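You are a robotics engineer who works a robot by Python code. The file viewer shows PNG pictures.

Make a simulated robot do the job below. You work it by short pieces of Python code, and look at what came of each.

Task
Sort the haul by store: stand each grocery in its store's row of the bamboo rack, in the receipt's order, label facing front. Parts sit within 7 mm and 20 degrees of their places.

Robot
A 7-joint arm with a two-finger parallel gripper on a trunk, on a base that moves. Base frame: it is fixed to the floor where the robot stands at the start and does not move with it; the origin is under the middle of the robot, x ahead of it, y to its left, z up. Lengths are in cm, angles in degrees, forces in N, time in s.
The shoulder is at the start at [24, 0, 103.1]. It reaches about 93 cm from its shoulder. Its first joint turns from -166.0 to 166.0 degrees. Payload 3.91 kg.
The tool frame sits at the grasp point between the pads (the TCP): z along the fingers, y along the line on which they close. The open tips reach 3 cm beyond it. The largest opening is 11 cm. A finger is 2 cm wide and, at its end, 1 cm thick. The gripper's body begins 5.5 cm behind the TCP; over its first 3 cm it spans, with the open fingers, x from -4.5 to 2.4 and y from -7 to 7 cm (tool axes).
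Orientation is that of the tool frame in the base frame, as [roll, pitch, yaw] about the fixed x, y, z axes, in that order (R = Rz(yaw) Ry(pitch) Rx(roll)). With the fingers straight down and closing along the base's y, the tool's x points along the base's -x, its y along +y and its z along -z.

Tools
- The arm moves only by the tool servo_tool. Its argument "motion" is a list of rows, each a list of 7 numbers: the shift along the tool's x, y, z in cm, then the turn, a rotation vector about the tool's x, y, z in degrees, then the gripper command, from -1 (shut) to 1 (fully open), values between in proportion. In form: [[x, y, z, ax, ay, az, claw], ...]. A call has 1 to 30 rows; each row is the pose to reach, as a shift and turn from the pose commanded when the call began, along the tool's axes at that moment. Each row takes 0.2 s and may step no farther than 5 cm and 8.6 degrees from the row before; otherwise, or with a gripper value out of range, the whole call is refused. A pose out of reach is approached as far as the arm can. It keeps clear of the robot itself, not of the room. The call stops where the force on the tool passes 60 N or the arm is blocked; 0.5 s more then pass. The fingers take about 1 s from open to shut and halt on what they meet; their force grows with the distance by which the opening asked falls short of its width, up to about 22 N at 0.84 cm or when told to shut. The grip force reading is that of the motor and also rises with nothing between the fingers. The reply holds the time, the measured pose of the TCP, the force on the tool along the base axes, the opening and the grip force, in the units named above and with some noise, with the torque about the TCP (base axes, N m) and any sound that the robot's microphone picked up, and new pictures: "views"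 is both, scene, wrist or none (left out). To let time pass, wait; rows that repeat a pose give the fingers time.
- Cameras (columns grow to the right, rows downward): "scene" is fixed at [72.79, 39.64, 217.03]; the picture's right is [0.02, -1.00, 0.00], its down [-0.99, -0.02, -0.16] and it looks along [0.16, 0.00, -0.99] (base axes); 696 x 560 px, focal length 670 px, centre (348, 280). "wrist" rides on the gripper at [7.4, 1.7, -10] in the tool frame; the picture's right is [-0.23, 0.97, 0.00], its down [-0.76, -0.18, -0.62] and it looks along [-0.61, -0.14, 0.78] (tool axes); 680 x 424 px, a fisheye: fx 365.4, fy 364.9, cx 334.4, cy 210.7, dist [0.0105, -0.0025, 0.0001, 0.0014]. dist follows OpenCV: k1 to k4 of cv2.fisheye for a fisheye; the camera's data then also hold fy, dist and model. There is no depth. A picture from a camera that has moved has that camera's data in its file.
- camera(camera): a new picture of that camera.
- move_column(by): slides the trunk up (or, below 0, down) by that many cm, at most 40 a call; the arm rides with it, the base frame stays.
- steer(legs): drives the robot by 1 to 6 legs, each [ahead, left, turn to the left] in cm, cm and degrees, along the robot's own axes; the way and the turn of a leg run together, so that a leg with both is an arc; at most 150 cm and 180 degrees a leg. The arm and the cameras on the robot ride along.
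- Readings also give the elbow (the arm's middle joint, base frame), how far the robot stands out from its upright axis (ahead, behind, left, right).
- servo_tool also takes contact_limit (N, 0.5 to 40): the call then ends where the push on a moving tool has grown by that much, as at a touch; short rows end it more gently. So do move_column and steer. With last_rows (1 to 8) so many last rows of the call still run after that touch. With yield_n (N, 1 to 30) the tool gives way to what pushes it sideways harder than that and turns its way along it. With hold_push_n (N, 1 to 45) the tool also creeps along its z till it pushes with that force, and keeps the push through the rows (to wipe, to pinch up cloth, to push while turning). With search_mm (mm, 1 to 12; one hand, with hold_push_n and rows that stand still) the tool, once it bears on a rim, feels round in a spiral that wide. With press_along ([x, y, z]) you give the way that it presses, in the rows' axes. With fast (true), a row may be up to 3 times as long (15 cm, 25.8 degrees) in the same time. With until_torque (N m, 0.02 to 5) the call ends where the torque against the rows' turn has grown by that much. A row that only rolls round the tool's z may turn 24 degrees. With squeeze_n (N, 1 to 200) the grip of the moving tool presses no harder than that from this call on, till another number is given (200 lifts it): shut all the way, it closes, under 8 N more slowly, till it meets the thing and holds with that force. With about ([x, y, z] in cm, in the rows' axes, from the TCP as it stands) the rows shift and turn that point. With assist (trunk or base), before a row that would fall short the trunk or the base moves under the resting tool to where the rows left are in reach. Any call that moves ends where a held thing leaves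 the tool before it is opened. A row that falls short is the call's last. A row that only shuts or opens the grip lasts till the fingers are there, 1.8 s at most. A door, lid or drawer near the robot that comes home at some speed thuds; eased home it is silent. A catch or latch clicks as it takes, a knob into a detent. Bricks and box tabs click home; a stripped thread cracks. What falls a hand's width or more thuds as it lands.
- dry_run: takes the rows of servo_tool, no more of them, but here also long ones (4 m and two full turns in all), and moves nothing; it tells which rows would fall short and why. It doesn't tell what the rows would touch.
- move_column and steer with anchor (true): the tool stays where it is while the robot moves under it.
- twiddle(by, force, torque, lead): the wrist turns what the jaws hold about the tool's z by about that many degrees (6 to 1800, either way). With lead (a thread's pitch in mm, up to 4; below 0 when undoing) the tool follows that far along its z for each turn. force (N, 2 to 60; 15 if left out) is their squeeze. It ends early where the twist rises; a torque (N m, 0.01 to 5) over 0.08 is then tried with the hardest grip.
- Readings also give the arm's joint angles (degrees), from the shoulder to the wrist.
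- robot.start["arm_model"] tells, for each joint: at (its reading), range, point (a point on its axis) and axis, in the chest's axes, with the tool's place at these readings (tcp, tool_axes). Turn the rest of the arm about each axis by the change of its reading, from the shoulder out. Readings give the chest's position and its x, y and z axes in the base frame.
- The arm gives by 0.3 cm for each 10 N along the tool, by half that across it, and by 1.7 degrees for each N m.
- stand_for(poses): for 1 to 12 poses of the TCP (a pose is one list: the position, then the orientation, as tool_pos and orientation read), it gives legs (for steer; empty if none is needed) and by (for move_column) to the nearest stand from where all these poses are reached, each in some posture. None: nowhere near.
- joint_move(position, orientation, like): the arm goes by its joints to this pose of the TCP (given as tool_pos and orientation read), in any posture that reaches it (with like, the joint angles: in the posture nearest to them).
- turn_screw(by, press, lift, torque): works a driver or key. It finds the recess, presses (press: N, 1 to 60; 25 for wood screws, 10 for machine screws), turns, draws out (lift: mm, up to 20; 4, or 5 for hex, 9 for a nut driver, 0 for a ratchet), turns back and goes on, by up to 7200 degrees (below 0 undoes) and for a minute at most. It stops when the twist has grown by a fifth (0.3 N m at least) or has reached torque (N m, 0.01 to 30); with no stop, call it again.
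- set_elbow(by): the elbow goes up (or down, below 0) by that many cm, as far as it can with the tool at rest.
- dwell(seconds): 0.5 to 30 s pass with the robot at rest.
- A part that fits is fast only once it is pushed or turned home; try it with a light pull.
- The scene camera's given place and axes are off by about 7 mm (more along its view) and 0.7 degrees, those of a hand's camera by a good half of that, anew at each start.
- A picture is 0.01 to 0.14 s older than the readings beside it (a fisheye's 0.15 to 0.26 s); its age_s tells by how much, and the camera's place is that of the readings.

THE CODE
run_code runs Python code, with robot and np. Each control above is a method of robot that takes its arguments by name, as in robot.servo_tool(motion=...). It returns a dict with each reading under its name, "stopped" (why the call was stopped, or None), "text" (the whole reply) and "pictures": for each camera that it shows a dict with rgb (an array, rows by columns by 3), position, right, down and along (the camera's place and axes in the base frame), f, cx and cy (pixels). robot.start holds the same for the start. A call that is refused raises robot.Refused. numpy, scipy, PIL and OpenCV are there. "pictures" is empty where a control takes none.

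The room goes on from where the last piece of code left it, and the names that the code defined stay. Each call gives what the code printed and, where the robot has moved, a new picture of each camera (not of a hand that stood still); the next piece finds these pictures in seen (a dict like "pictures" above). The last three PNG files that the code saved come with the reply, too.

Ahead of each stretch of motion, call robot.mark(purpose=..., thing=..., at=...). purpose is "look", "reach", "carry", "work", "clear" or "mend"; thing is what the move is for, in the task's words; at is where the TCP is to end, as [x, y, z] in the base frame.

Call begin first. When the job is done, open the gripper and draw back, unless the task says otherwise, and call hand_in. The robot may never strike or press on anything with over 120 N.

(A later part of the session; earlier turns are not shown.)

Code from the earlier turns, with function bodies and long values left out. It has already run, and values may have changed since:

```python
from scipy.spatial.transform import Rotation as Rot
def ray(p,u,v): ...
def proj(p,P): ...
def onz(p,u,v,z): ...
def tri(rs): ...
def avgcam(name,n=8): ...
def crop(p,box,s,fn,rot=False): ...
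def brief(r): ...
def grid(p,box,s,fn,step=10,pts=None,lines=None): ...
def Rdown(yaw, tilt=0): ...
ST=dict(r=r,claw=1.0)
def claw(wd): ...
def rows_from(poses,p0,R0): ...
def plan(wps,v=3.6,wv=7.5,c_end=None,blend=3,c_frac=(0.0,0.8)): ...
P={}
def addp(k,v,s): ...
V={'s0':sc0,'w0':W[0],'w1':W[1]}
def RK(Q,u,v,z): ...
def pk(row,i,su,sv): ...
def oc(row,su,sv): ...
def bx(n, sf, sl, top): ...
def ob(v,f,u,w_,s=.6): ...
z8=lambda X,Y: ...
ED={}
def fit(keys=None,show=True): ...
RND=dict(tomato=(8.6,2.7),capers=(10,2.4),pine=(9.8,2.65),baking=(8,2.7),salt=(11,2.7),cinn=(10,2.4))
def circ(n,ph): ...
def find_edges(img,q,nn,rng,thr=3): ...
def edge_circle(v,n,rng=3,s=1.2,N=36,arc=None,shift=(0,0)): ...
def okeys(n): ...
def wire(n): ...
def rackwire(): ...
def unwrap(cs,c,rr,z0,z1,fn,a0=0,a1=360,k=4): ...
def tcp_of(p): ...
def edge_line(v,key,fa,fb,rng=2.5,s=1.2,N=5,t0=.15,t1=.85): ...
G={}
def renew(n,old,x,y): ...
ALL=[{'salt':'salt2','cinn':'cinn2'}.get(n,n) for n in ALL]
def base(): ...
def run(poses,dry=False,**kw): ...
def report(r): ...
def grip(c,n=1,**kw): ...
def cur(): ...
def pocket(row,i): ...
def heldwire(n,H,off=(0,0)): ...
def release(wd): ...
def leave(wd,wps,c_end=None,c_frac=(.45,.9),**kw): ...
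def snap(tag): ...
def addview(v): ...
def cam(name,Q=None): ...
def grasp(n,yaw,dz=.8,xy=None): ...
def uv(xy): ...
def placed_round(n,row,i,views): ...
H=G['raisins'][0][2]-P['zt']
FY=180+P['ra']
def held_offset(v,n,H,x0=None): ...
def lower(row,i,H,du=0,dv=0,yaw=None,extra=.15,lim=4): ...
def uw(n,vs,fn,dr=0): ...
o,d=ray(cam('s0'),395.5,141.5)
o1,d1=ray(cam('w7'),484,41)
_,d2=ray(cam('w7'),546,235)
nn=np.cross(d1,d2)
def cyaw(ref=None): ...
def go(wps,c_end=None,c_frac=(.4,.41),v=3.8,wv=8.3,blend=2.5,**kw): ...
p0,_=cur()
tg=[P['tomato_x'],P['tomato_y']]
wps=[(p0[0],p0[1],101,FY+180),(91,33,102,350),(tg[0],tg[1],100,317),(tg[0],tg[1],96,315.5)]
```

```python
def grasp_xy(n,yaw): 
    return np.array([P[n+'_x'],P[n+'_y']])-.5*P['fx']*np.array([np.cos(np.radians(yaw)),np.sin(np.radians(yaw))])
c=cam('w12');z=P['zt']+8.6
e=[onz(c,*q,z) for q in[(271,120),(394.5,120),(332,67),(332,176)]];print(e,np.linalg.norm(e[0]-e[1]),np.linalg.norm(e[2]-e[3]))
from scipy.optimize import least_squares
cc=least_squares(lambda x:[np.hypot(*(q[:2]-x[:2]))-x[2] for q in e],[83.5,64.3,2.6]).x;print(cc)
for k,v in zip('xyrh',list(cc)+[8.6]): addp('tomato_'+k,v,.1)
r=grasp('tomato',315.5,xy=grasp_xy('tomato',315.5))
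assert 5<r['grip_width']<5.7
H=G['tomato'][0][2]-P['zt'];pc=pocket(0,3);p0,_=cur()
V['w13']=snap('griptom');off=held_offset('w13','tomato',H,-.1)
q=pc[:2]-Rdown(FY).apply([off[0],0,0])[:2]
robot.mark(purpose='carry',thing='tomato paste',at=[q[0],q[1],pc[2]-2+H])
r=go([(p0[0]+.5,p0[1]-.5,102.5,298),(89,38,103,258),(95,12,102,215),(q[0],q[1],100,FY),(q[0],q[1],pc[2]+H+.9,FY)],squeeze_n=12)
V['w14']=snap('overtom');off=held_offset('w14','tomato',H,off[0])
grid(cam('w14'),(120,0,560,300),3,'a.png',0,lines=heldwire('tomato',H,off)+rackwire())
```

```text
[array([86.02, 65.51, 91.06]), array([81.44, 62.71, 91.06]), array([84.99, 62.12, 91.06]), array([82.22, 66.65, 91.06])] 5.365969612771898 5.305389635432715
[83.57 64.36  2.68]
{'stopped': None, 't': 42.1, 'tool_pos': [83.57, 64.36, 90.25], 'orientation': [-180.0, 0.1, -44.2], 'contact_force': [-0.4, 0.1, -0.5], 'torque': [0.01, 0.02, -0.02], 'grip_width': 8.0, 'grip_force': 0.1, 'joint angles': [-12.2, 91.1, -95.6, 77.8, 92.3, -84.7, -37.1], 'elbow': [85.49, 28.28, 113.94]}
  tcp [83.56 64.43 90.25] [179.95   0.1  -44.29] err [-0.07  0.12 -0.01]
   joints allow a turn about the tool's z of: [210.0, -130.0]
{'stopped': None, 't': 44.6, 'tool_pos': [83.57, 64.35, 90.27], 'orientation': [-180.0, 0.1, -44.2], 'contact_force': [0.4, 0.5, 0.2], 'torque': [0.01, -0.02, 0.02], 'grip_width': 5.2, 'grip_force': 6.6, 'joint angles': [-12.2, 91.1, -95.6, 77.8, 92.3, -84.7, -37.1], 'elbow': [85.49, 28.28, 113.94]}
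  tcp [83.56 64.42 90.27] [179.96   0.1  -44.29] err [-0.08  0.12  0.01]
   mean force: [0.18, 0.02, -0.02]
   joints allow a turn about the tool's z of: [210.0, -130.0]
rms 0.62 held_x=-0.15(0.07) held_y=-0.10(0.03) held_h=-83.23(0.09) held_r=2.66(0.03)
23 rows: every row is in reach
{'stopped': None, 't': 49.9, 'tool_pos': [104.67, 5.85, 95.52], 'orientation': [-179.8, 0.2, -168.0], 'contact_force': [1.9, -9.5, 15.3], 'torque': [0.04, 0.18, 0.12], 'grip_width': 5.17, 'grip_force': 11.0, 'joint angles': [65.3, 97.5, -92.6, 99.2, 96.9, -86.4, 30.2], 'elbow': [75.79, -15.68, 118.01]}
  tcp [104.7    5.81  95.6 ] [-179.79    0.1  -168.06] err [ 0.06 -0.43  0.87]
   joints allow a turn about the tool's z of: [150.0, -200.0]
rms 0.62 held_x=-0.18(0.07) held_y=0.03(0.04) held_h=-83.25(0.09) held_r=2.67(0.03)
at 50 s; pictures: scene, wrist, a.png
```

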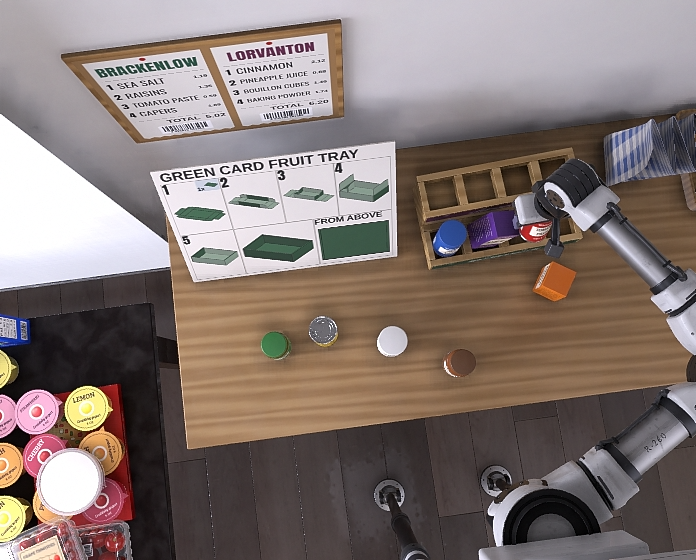

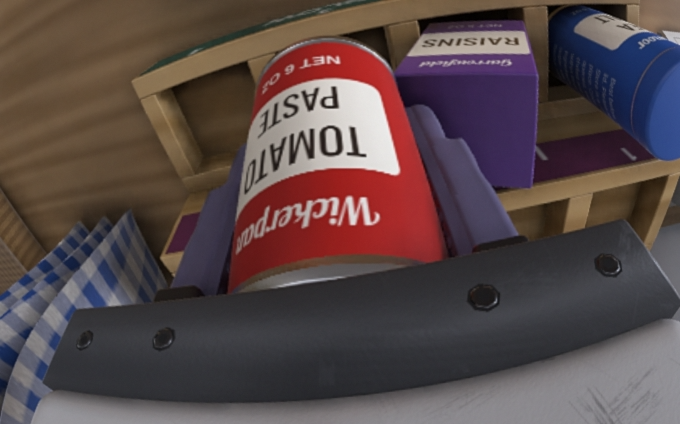

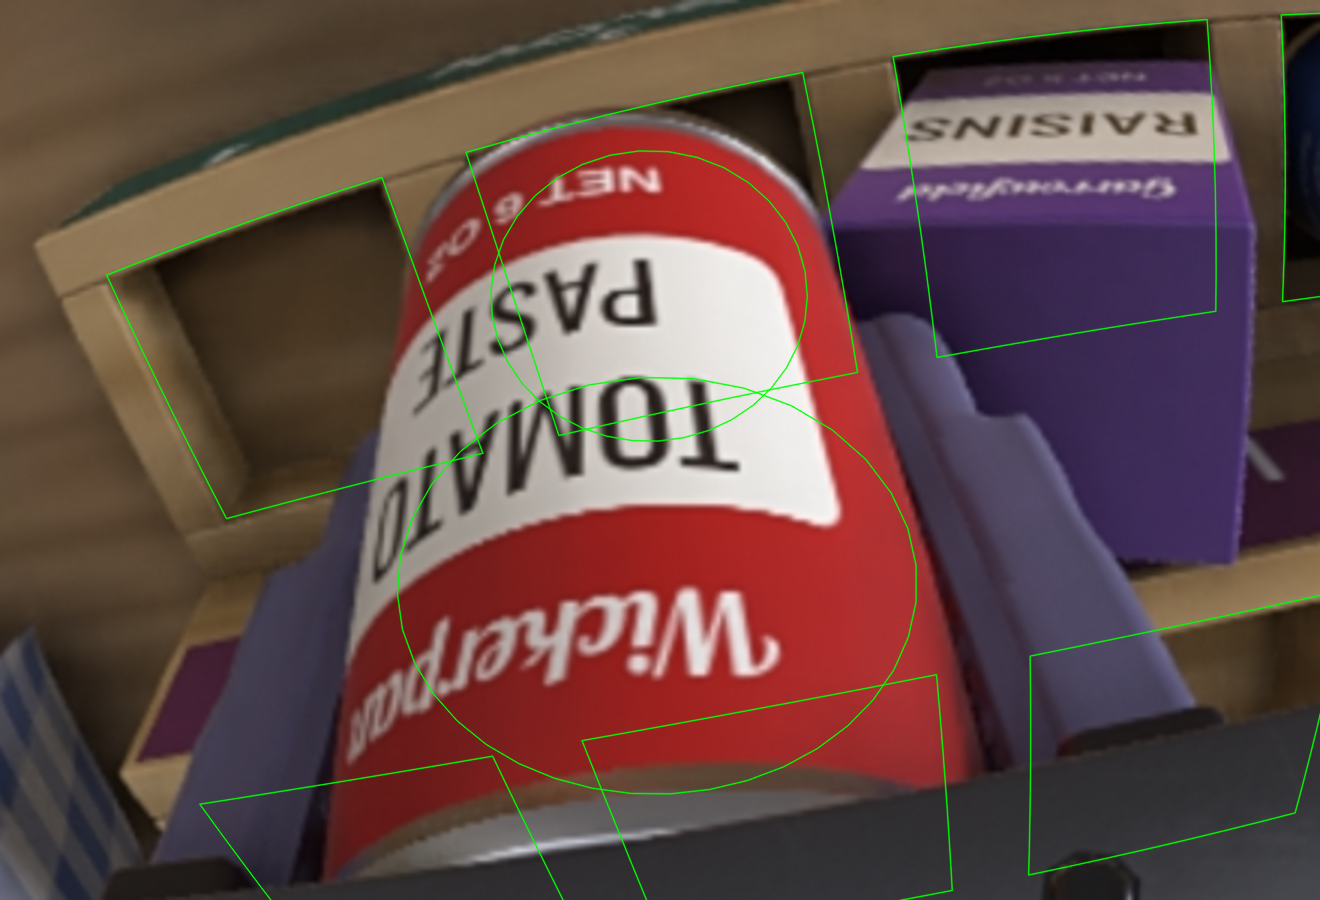

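```python
print(r['text'])
V['s4']=avgcam('scene',4)
grid(cam('s4'),(410,170,590,275),8,'b.png',0,lines=rackwire())
c=cam('w14')
z3=lambda X,Y:(120+X/3-.5,Y/3-.5)
pts=[((-1,-1,1),z3(820,226)),((1,-1,1),z3(1255,224)),((1,1,1),z3(1237,565)),((-1,-1,0),z3(930,68)),((1,-1,0),z3(1210,62))]
Rr=Rot.from_euler('z',P['ra'],degrees=True);pc2=pocket(0,2)-[0,0,2]
def boxpt(x,s): return pc2+Rr.apply(x[:3]+Rot.from_rotvec(x[3:],degrees=True).apply([s[1]*2.45,s[0]*2.69,s[2]*8.65]))
sol=least_squares(lambda x:np.concatenate([proj(c,boxpt(x,s))[0]-q for s,q in pts]),np.zeros(6));print(sol.x,sol.fun)
for s in[(-1,-1,1),(-1,1,1),(1,-1,1),(-1,-1,0),(1,-1,0)]:
    b=boxpt(sol.x,s);print(s,uv(b)-uv(pc2),b[2])
print('tcp',uv(cur()[0])-uv(pc2),cur()[0][2])
grid(c,(120,0,680,300),3,'a.png',0,lines=[[boxpt(sol.x,(a,b,t)) for a,b in[(1,1),(1,-1),(-1,-1),(-1,1),(1,1)]] for t in(0,1)]+heldwire('tomato',4.2,(0,0)))
```

```text
t: 49.9
tool_pos: [104.67, 5.85, 95.52]
orientation: [-179.8, 0.2, -168.0]
contact_force: [1.9, -9.5, 15.3]
torque: [0.04, 0.18, 0.12]
grip_width: 5.17
grip_force: 11.0
joint angles: [65.3, 97.5, -92.6, 99.2, 96.9, -86.4, 30.2]
elbow: [75.79, -15.68, 118.01]
joints allow a turn about the tool's z of: [150.0, -200.0]
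trunk travel left (down, up): [-64.8, 3.4]
robot x, y, heading: [29.14, 8.35, 8.8]
stands out: [79.0, 34.0, 34.0, 38.1]
chest position: [43.0, 10.65, 113.18]
chest axes: [[0.9882, 0.153, 0.0012], [-0.153, 0.9882, 0.0004], [-0.0012, -0.0006, 1.0]]
[ 0.24  0.5   1.02 23.27  0.56 -0.26] [-0.73  0.29  0.88  0.24 -0.44 -1.02 -0.12  0.46  0.48  0.06]
(-1, -1, 1) [-5.38 -2.15] 91.9563283661339
(-1, 1, 1) [-5.39  2.75] 91.90504124769863
(1, -1, 1) [-0.44 -2.12] 94.08156043727348
(-1, -1, 0) [-1.96 -2.23] 84.0103437637466
(1, -1, 0) [ 2.98 -2.19] 86.13557583488618
tcp [-8.04 -0.19] 95.60366220650494
at 50 s; pictures: b.png, a.png
```

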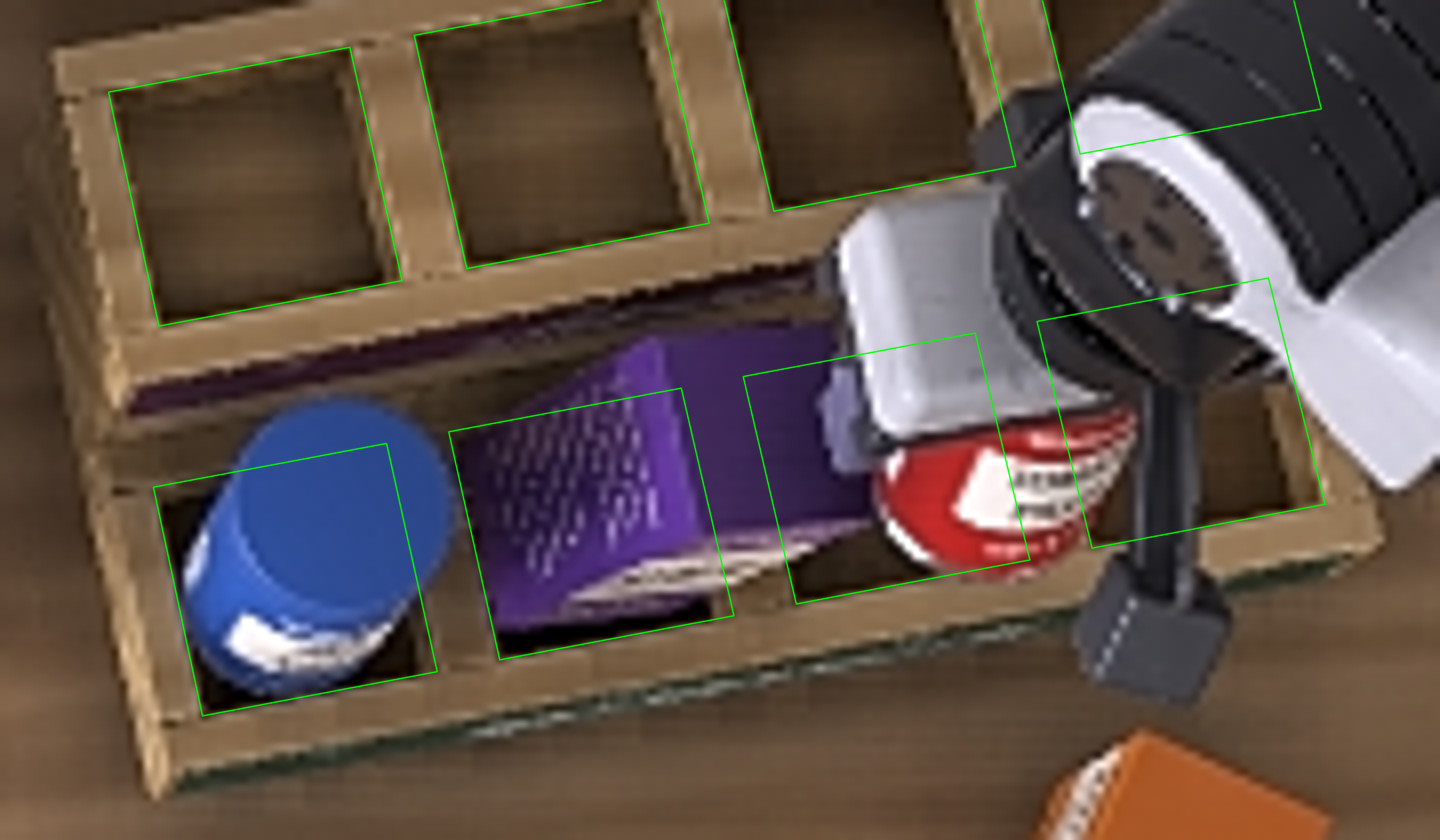

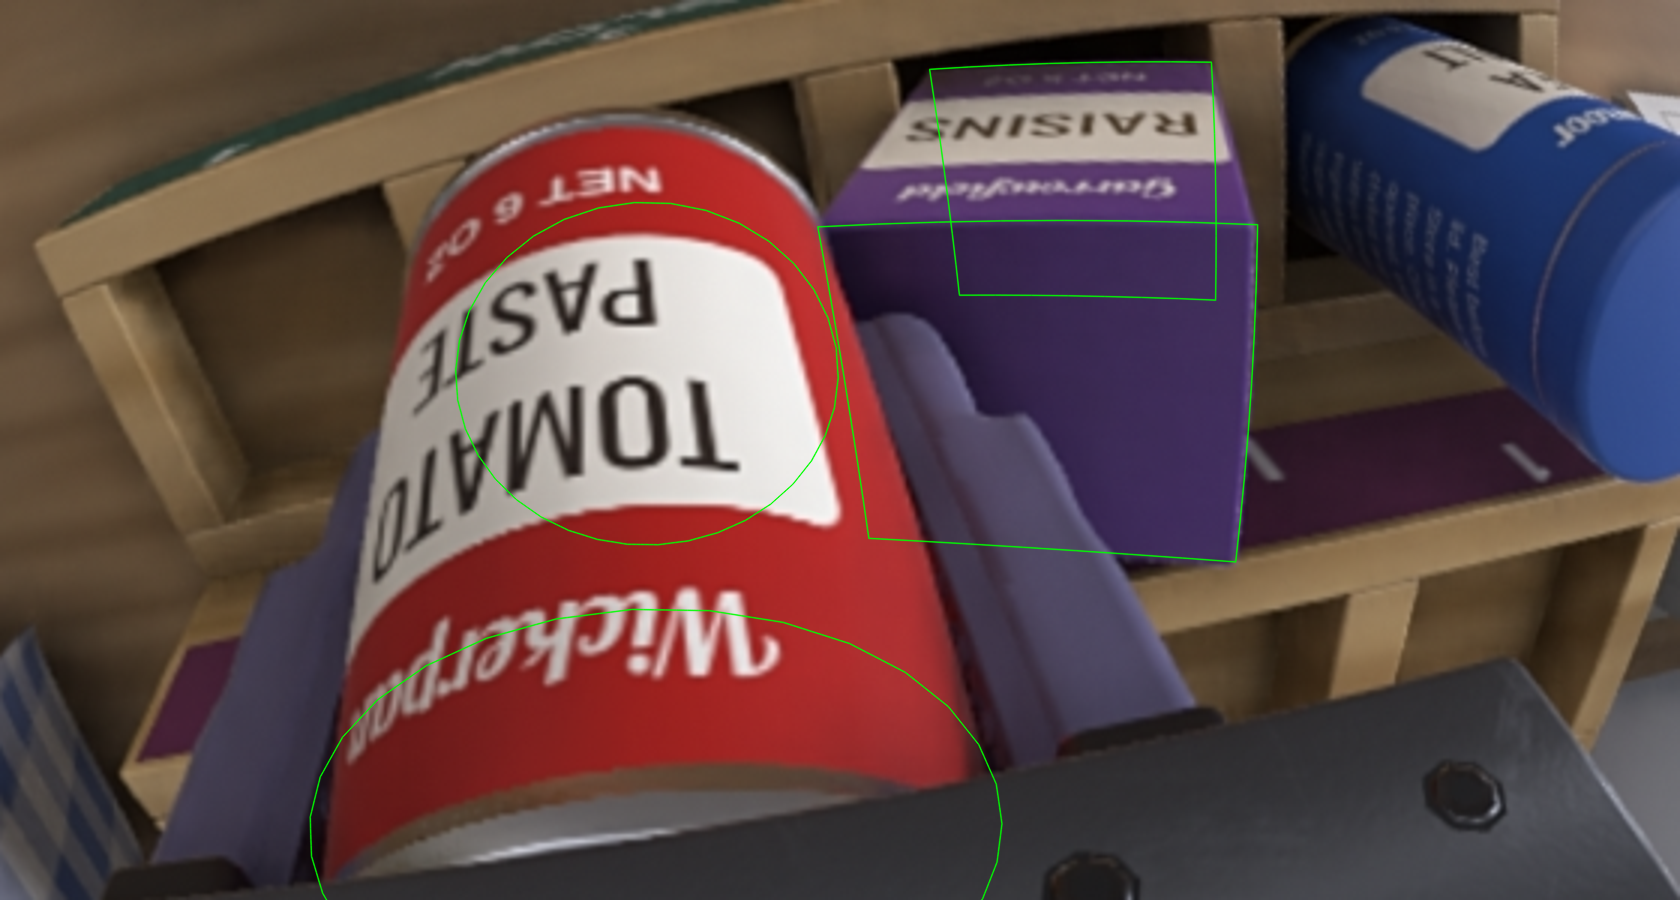

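```python
ct=cam('tool')
def can_pts(x,ph,h,rr):  # tool frame; x: bottom centre (x,z), tilt about y
    Rt=Rot.from_euler('y',x[2],degrees=True)
    return np.array([x[0],0,x[1]])+Rt.apply(np.stack([rr*np.cos(ph),rr*np.sin(ph),-h*np.ones(len(ph))],1))
ph=np.linspace(-1.5,1.5,600)
bot=[z3(*q) for q in[(425,213),(470,163),(520,133),(620,111),(720,134),(770,166),(810,205)]]
top=[z3(*q) for q in[(640,765),(400,835),(500,788),(800,768)]]
side=[z3(*q) for q in[(835,280),(900,500),(965,750),(402,300),(370,500),(330,830)]]
def rs(x):
    o=[np.linalg.norm(proj(ct,can_pts(x,ph,0,2.68))-q,axis=1).min() for q in bot]+[.5*np.linalg.norm(proj(ct,can_pts(x,ph,8.0,2.6))-q,axis=1).min() for q in top]
    ax=Rot.from_euler('y',x[2],degrees=True).apply([0,0,1])
    for q in side:
        oo,d=ray(ct,*q);n=np.cross(d,ax);n/=np.linalg.norm(n);o.append(30*(abs((oo-[x[0],0,x[1]])@n)-2.6))
    return o
s2=least_squares(rs,[2,6,25],diff_step=1e-2);print(s2.x,s2.fun)
p0,R0=cur();pf=np.linspace(0,2*np.pi,37)
L=[p0+R0.apply(can_pts(s2.x,pf,h,2.68)) for h in(0,8.6)]
for l in L: print([ (uv(q)-uv(pocket(0,3))).round(2).tolist()+[round(q[2],2)] for q in l[[0,18]]])
grid(cam('w14'),(120,0,680,300),2,'a.png',0,lines=L)
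grid(cam('s4'),(470,170,590,275),8,'b.png',0,lines=L)
crop(V['w13'],(120,0,560,300),2,'c.png')
```

```text
[ 1.67  3.09 14.23] [ 0.47  0.07  0.24  0.76  0.32  0.77  0.65  0.51  0.91  0.64  0.19  1.25 -0.54 -1.67  0.03  0.06  0.35]
[[-0.43, -4.45, np.float64(93.16)], [-0.45, 0.75, np.float64(91.85)]]
[[-0.41, -2.35, np.float64(101.5)], [-0.43, 2.85, np.float64(100.19)]]
at 50 s; pictures: a.png, b.png, c.png
```

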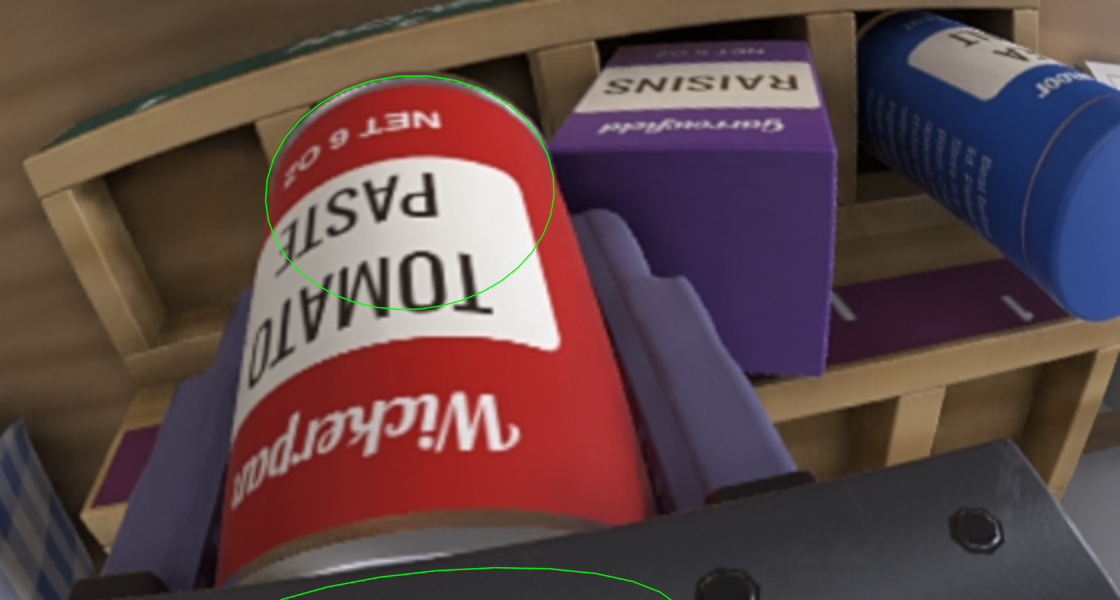

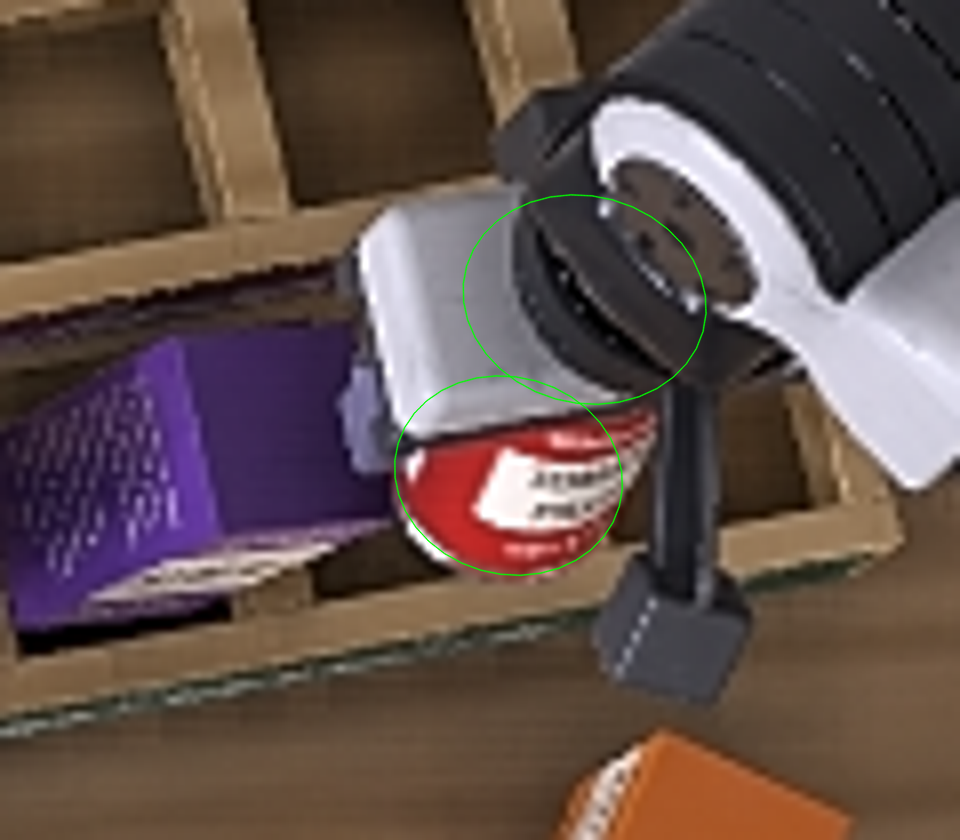

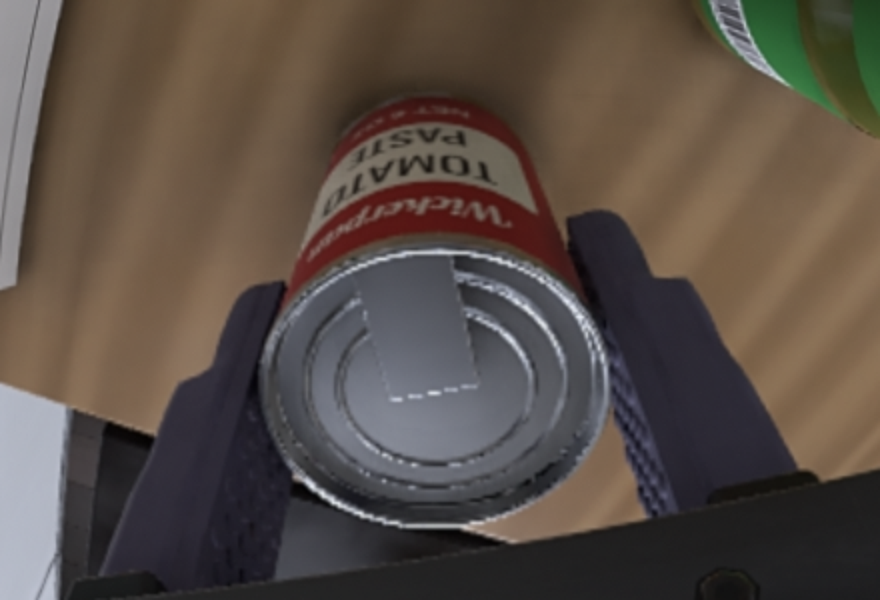

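```python
canx=s2.x.copy()
p0,R0=cur();pc_,Rc_=ST['cmd']
robot.mark(purpose='mend',thing='raisins',at=[p0[0],p0[1],98.3])
# rows from the commanded pose itself, as the hand is sprung by the contact
rows=[[0,-min(.4,.1*k),-dz,0,0,0,-1.0] for k,dz in enumerate([.4,.8,1.2,1.7,2.4,3.1,3.6],1)]
r=robot.servo_tool(motion=rows);ST['r']=r;ST['cmd']=None;report(r)
V['w15']=snap('lifted')
grid(cam('w15'),(120,0,680,300),3,'a.png',0,lines=rackwire())
```

```text
{'stopped': None, 't': 51.6, 'tool_pos': [104.65, 5.93, 98.42], 'orientation': [-180.0, 0.1, -167.7], 'contact_force': [-0.3, 0.9, -3.1], 'torque': [-0.03, -0.04, 0.03], 'grip_width': 5.17, 'grip_force': 10.5, 'joint angles': [65.6, 99.1, -89.6, 98.9, 99.0, -88.9, 29.8], 'elbow': [75.6, -15.64, 118.87]}
  tcp [104.65   5.97  98.45] [-179.96    0.15 -167.7 ] err None
   joints allow a turn about the tool's z of: [150.0, -200.0]
at 52 s; pictures: scene, wrist, a.png
```

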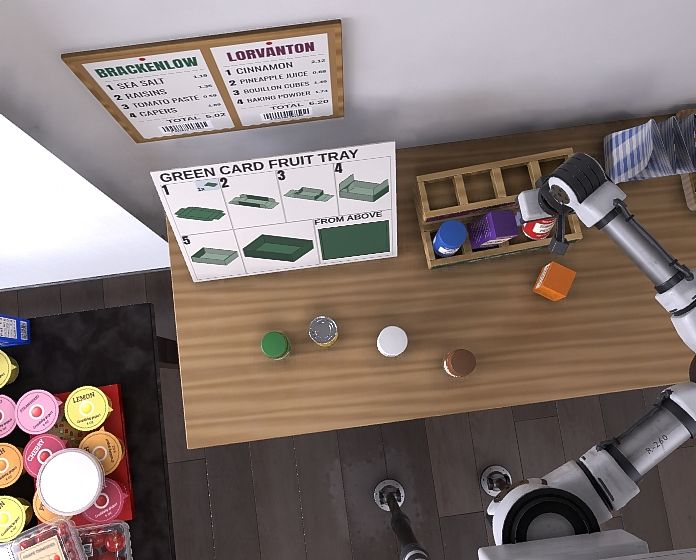

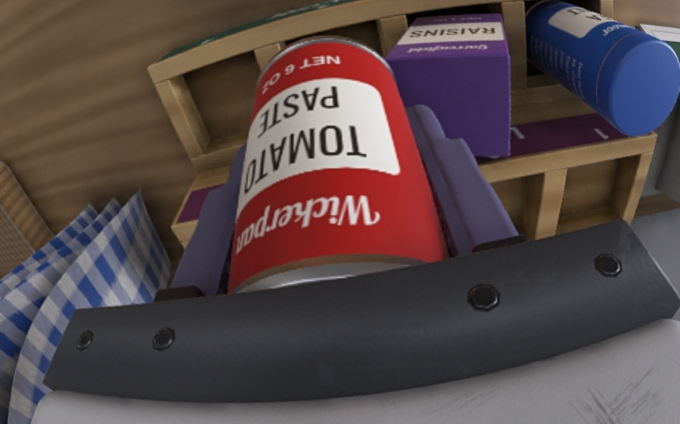

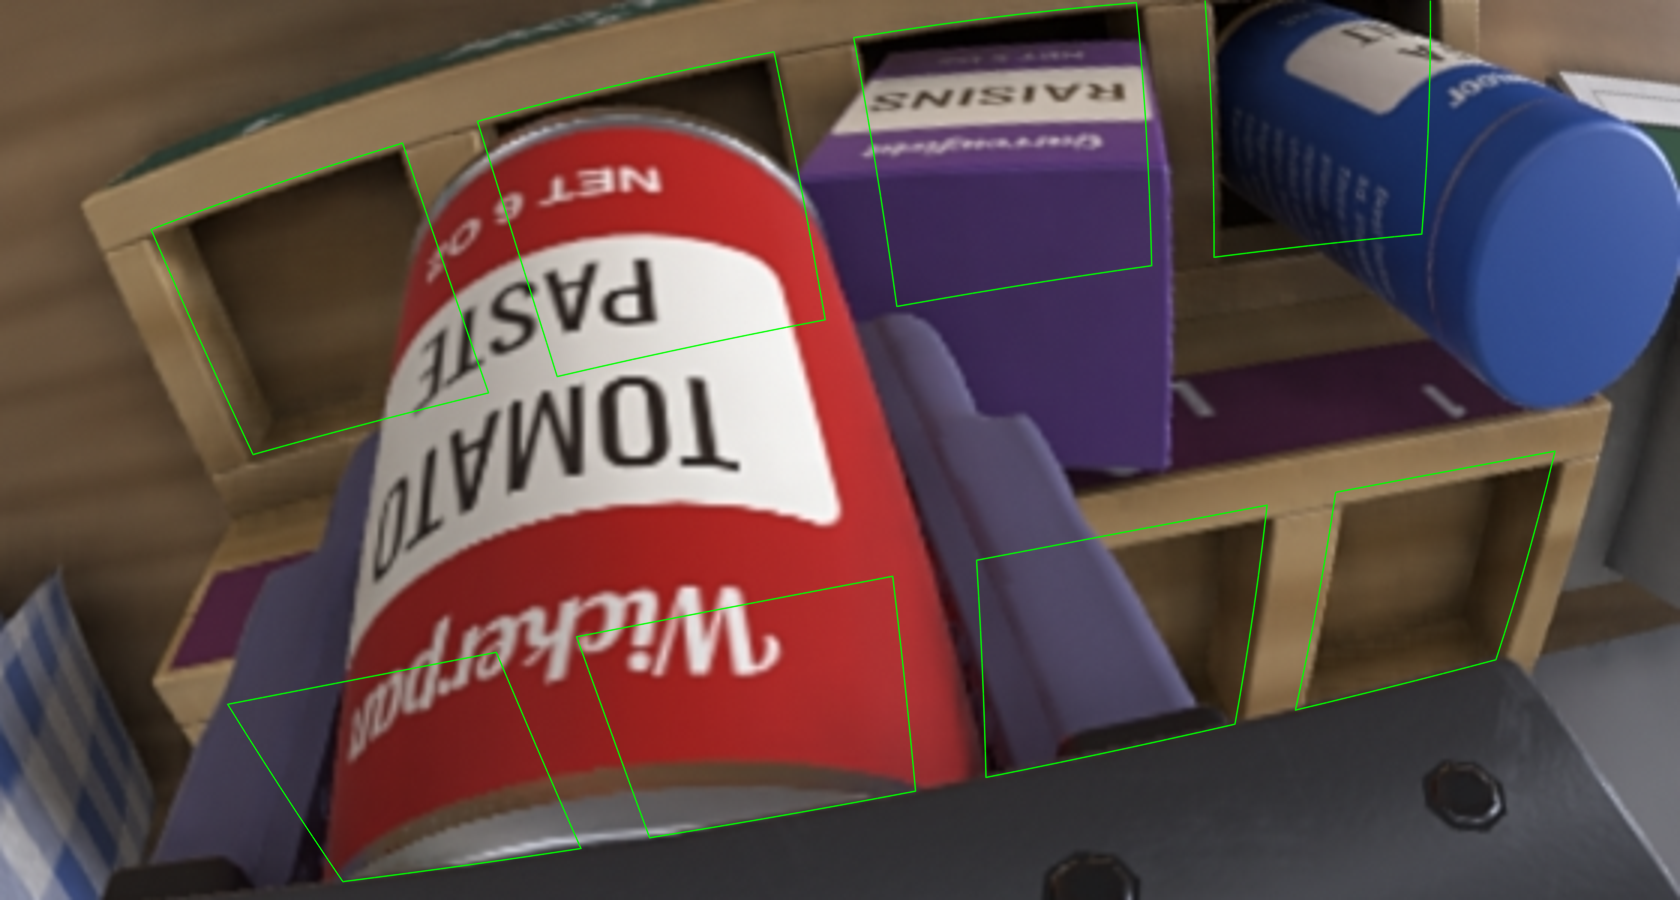

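```python
def RT(yaw,tilt=0,roll=0): return Rdown(yaw,tilt)*Rot.from_euler('x',roll,degrees=True)
def state6():
    p,R=cur();a=(Rot.from_euler('x',180,degrees=True).inv()*R).as_euler('ZYX',degrees=True)
    y=-a[0];ref=ST['yaw'];return np.r_[p,(y-ref+180)%360-180+ref,-a[1],a[2]]
def plan(wps,v=3.6,wv=7.5,c_end=None,blend=3,c_frac=(0.0,0.8)):
    pts=[state6()]+[np.r_[np.array(w,float),np.zeros(6-len(w))] for w in wps];dense=[pts[0]]
    for i in range(1,len(pts)):
        if i<len(pts)-1:
            a,b,c=pts[i-1],pts[i],pts[i+1]
            la=max(np.linalg.norm((b-a)[:3]),1e-6);lc=max(np.linalg.norm((c-b)[:3]),1e-6)
            A=b+(a-b)*min(blend/la,.5);C=b+(c-b)*min(blend/lc,.5)
            dense+=list(np.linspace(dense[-1],A,40))[1:]
            dense+=[(1-t)**2*A+2*t*(1-t)*b+t*t*C for t in np.linspace(0,1,20)[1:]]
        else: dense+=list(np.linspace(dense[-1],pts[i],40))[1:]
    D=np.array(dense);d=np.diff(D,axis=0);RR=Rot.concatenate([RT(*q[3:]) for q in D]);da=np.degrees((RR[:-1].inv()*RR[1:]).magnitude())
    s=np.r_[0,np.cumsum(np.maximum(np.linalg.norm(d[:,:3],axis=1)/v,da/wv))];L=s[-1];n=2
    while True:
        prof=np.minimum(1,np.minimum(np.arange(1,n+1),np.arange(n,0,-1))/2.5)
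        if prof.sum()>=L:break
        n+=1
    ss=np.cumsum(prof)/prof.sum()*L;Q=np.stack([np.interp(ss,s,D[:,k]) for k in range(6)],1)
    c0=ST['claw'];c1=c0 if c_end is None else c_end
    f=np.clip((np.arange(1,n+1)/n-c_frac[0])/(c_frac[1]-c_frac[0]),0,1)
    return [(q[:3],RT(*q[3:]),float(c0+(c1-c0)*ff)) for q,ff in zip(Q,f)]
# ---- clearance model
def sd_box(c,R,h): return lambda X:(lambda q:np.linalg.norm(np.maximum(q,0),axis=1)+np.minimum(q.max(1),0))(np.abs(R.inv().apply(X-np.array(c)))-np.array(h))
def sd_cyl(c,rr,z0,z1): return lambda X:(lambda q:np.linalg.norm(np.maximum(q,0),axis=1)+np.minimum(q.max(1),0))(np.stack([np.hypot(X[:,0]-c[0],X[:,1]-c[1])-rr,np.abs(X[:,2]-(z0+z1)/2)-(z1-z0)/2],1))
Rz=lambda a:Rot.from_euler('z',a,degrees=True)
def solid(n,at=None):
    c=np.array([P[n+'_x'],P[n+'_y'],P['zt']]) if at is None else pocket(*at)-[0,0,2];h=P[n+'_h']
    if n in RND: return sd_cyl(c,P[n+'_r']+.03,c[2],c[2]+h)
    return sd_box(c+[0,0,h/2],Rz(P[n+'_a'] if at is None else P['ra']),[P[n+'_d']/2,P[n+'_w']/2,h/2])
P['cinn2_x'],P['cinn2_y'],P['cinn2_r']=77.3,18.95,2.4;P['capers_h']=8.8
OBS={n:solid(n) for n in('capers','pine','baking','cinn2','bouillon')}
OBS['salt']=solid('salt',(0,1))
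OBS['raisins']=sd_box(boxpt(sol.x,(0,0,.5)),Rr*Rot.from_rotvec(sol.x[3:],degrees=True),[2.45,2.69,4.33])
OBS['rackF']=sd_box(RK(P,0,0,P['zf']-2),Rz(P['ra']),[4.3,15.6,2]);OBS['rackB']=sd_box(RK(P,0,P['D'],P['zb']-5),Rz(P['ra']),[4.3,15.6,5])
OBS['sign']=sd_box([103.7,52.7,94.5],Rz(8.4)*Rot.from_euler('y',33.6,degrees=True),[.5,21,14.5])
OBS['table']=lambda X:X[:,2]-P['zt']
wl=onz(cam('s0'),500,136,P['zt']);print('wall',wl)
OBS['wall']=lambda X:(wl[:2]-X[:,:2])@np.array([.989,.146])
def boxcloud(x,y,z,st=.5):
    g=np.stack(np.meshgrid(*[np.linspace(a,b,max(2,int(abs(b-a)/st)+1)) for a,b in(x,y,z)],indexing='ij'),-1)
    m=np.ones(g.shape[:3],bool);m[1:-1,1:-1,1:-1]=False;return g[m]
def handcloud(wd):
    o=[boxcloud((-4.7,2.4),(-7,7),(-12,-5.4),1),boxcloud((4.8,9.5),(-.5,4),(-13,-8),1)]
    for s in(-1,1): o+=[boxcloud((-1.2,1),(s*wd/2,s*(wd/2+1.35)),(0,3)),boxcloud((-1.2,1),(s*wd/2,s*(wd/2+1.7)),(-4.3,.3)),boxcloud((-1.5,1.4),(s*wd/2,s*(wd/2+1.85)),(-5.5,-4.2))]
    return np.concatenate(o)
def itemcloud(n,H,off=(0,0)):
    if n in RND:
        ph=np.linspace(0,2*np.pi,36,endpoint=False)
        return np.array([[off[0]+P[n+'_r']*np.cos(a),off[1]+P[n+'_r']*np.sin(a),z] for a in ph for z in np.linspace(H-P[n+'_h'],H,14)])
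    return boxcloud((off[0]-P[n+'_d']/2,off[0]+P[n+'_d']/2),(off[1]-P[n+'_w']/2,off[1]+P[n+'_w']/2),(H-P[n+'_h'],H))
def clearance(ps,held=None,lim=2.5):
    p,R=cur();wd0=ST['r']['grip_width'];out={};prev=(p,R)
    for k,(q,Rq,c) in enumerate(ps):
        wd=wd0 if c<=-.99 else (c+1)/2*11;hc=handcloud(wd)
        for t in(.25,.5,.75,1):
            pp=prev[0]*(1-t)+q*t;RRt=prev[1]*Rot.from_rotvec(t*(prev[1].inv()*Rq).as_rotvec())
            for part,cl in(('hand',hc),('held',held)):
                if cl is None: continue
                X=pp+RRt.apply(cl)
                for n,f in OBS.items():
                    d=float(f(X).min())
                    if d<lim: out.setdefault((part,n),{});out[(part,n)][k+1]=round(min(d,out[(part,n)].get(k+1,9)),1)
        prev=(q,Rq)
    print(len(ps),'rows')
    for k,v in out.items():print('  ',k,v)
    return out
cancl=np.concatenate([can_pts(canx,pf,h,2.68) for h in np.linspace(0,8.6,12)])
Rset=RT(FY,canx[2]);spot=np.array([91,14,P['zt']]);qs=spot-Rset.apply([canx[0],0,canx[1]]);print(qs,state6())
wps=[(98,4.8,99,FY,4),(qs[0],qs[1],96,FY,canx[2]),(qs[0],qs[1],qs[2]+1,FY,canx[2])]
ps=plan(wps,v=3);clearance(ps,cancl);run(ps,dry=True)
```

```text
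wall [125.56   9.35  82.46]
[91.84 14.18 85.87] [104.65   5.97  98.45 192.3    0.15   0.04]
11 rows
   ('hand', 'cinn2') {10: 2.0, 11: 1.8}
   ('hand', 'table') {10: 2.4, 11: 1.3}
   ('held', 'table') {10: 2.1, 11: 1.0}
11 rows: every row is in reach
at 52 s; pictures: scene, wrist
```

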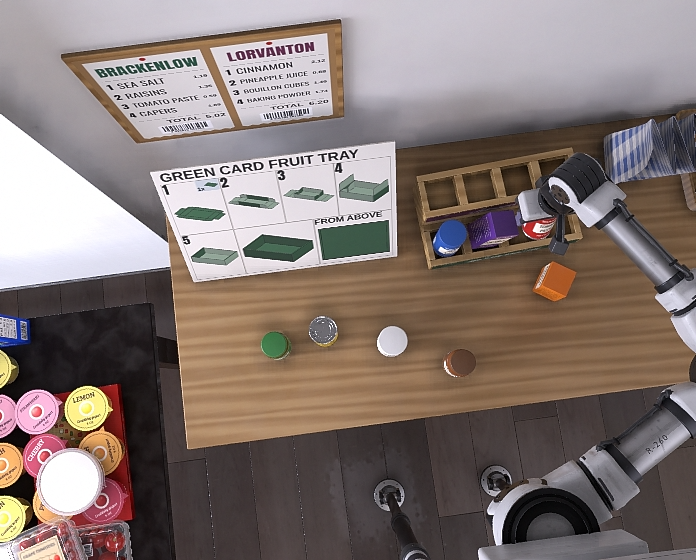

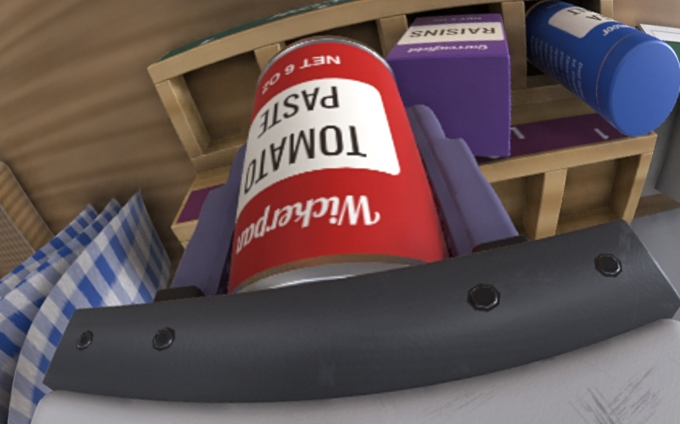

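```python
def go(wps,c_end=None,c_frac=(.4,.41),v=3.8,wv=8.3,blend=2.5,held=None,check=False,minc=.15,**kw):
    ps=plan(wps,v=v,wv=wv,c_end=c_end,c_frac=c_frac,blend=blend)
    cl=clearance(ps,held);t=run(ps,dry=True)
    if check: return
    if 'every row' not in t: raise RuntimeError('not in reach')
    bad={k:v for k,v in cl.items() if min([d for i,d in v.items() if not(k[0]=='held' and i<=2)]+[9])<minc}
    if bad: raise RuntimeError('too near: %s'%bad)
    r=run(ps,**kw);ST['yaw']=wps[-1][3];return r
spot=np.array([92.3,13.5,P['zt']]);qs=spot-Rset.apply([canx[0],0,canx[1]])
robot.mark(purpose='mend',thing='tomato paste',at=qs.tolist())
r=go([(98,4.8,99,FY,4),(qs[0],qs[1],96,FY,canx[2]),(qs[0],qs[1],qs[2]+1.2,FY,canx[2])],v=3,held=cancl,minc=.9)
r=run([(qs+[0,0,dz],Rset,-1.0) for dz in(.8,.4,.1,-.2,-.4)],contact_limit=4)
V['w16']=snap('candown')
```

```text
10 rows
   ('held', 'table') {9: 2.4, 10: 1.2}
   ('hand', 'table') {10: 1.5}
10 rows: every row is in reach
{'stopped': None, 't': 54.1, 'tool_pos': [93.15, 13.75, 87.04], 'orientation': [-180.0, 14.4, -167.9], 'contact_force': [1.4, 0.5, -2.5], 'torque': [0.01, -0.02, -0.04], 'grip_width': 5.17, 'grip_force': 11.5, 'joint angles': [73.3, 92.7, -101.9, 132.3, 71.5, -71.8, 59.2], 'elbow': [71.78, -18.71, 113.66]}
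  tcp [93.14 13.71 87.1 ] [ 179.98   14.32 -167.95] err [0.   0.03 0.03]
   joints allow a turn about the tool's z of: [140.0, -240.0]
{'stopped': "stopped in row 5: the force on the tool changed by as much as was asked; the commanded pose now lies on the row's line, as far along as the tool got", 't': 55.5, 'tool_pos': [93.25, 13.62, 86.08], 'orientation': [-179.9, 14.4, -167.9], 'contact_force': [-0.4, -0.9, -2.1], 'torque': [0.01, -0.01, -0.01], 'grip_width': 5.17, 'grip_force': 10.7, 'joint angles': [73.2, 91.7, -103.1, 131.8, 70.0, -71.5, 59.1], 'elbow': [71.95, -18.83, 113.09]}
  tcp [93.32 13.68 86.15] [-179.9    14.35 -167.93] err None
   joints allow a turn about the tool's z of: [140.0, -240.0]
   stopped in row 5: the force on the tool changed by as much as was asked; the commanded pose now lies on the row's line, as far along as the tool got
at 56 s; pictures: scene, wrist
```

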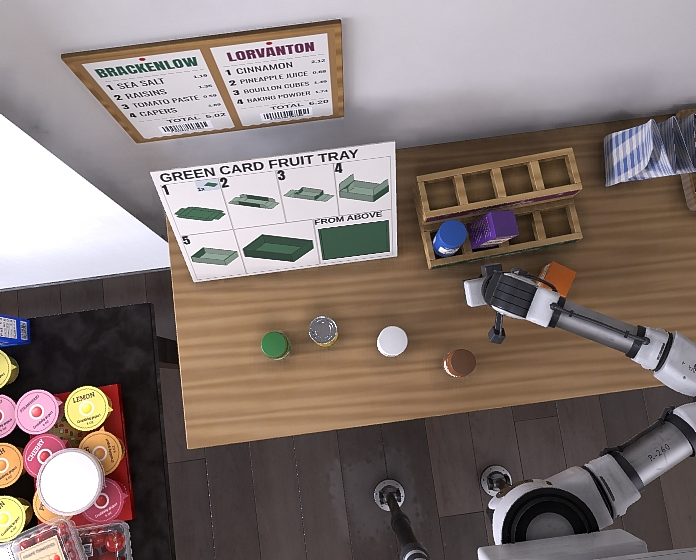

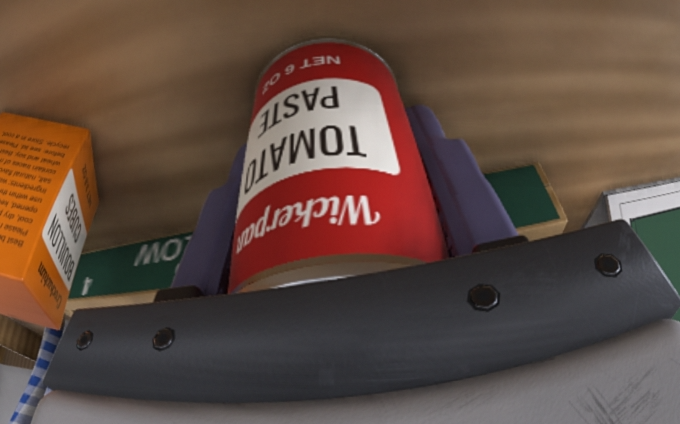

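```python
V['s5']=avgcam('scene',4)
def tiltwire(x): return [[boxpt(x,(a,b,t)) for a,b in[(1,1),(1,-1),(-1,-1),(-1,1),(1,1)]] for t in(0,1)]
grid(cam('s5'),(420,190,540,275),8,'b.png',0,lines=tiltwire(sol.x))
p0,R0=cur();cb=p0+R0.apply([canx[0],0,canx[1]]);print(cb)
P['tomato_x'],P['tomato_y']=cb[:2];ED.pop(('s0','tomato'));OBS['tomato']=solid('tomato')
roll=-sol.x[3];Rg=RT(FY,0,roll);up=boxpt(sol.x,(0,0,1))-boxpt(sol.x,(0,0,0));up/=np.linalg.norm(up);print(up,Rg.apply([0,0,1]))
qg=boxpt(sol.x,(0,0,1))-.7*up;qh=qg+5*up
robot.mark(purpose='mend',thing='raisins',at=qg.tolist())
r=grip(claw(8))
r=go([(p0[0],p0[1],98.5,FY,8,-6),(qh[0],qh[1]-.6,qh[2]+1.8,FY,0,roll),(*qh,FY,0,roll)],v=3,minc=-.6)
V['w17']=snap('prefix')
grid(cam('w17'),(120,0,680,300),3,'a.png',0,lines=tiltwire(sol.x)+rackwire())
```

```text
[92.5  13.5  82.74]
[ 0.09 -0.38  0.92] [-0.08  0.39 -0.92]
{'stopped': None, 't': 56.5, 'tool_pos': [93.26, 13.63, 86.08], 'orientation': [-179.9, 14.4, -167.9], 'contact_force': [0.0, 0.7, 0.5], 'torque': [0.0, 0.04, -0.01], 'grip_width': 7.97, 'grip_force': 0.1, 'joint angles': [73.2, 91.7, -103.1, 131.8, 70.0, -71.5, 59.1], 'elbow': [71.95, -18.83, 113.09]}
  tcp [93.33 13.68 86.15] [-179.9    14.35 -167.92] err None
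   mean force: [-0.26, 0.08, -0.63]
   joints allow a turn about the tool's z of: [140.0, -240.0]
10 rows
   ('hand', 'table') {1: 0.8, 2: 2.3}
   ('hand', 'tomato') {1: 0.1, 2: 1.2, 3: 1.1, 4: 1.1, 5: 2.1}
   ('hand', 'raisins') {7: 2.5, 10: 1.8}
10 rows: every row is in reach
{'stopped': None, 't': 59.0, 'tool_pos': [104.37, 9.19, 96.59], 'orientation': [156.6, -0.4, -167.6], 'contact_force': [-0.1, -0.6, -0.4], 'torque': [-0.02, 0.01, 0.01], 'grip_width': 7.97, 'grip_force': 0.0, 'joint angles': [67.1, 88.7, -85.3, 93.8, 110.7, -85.8, 23.2], 'elbow': [74.84, -16.81, 112.62]}
  tcp [104.35   9.25  96.72] [ 156.56   -0.41 -167.61] err [-0.15 -0.02 -0.22]
   joints allow a turn about the tool's z of: [170.0, -200.0]
at 59 s; pictures: scene, wrist, b.png, a.png
```

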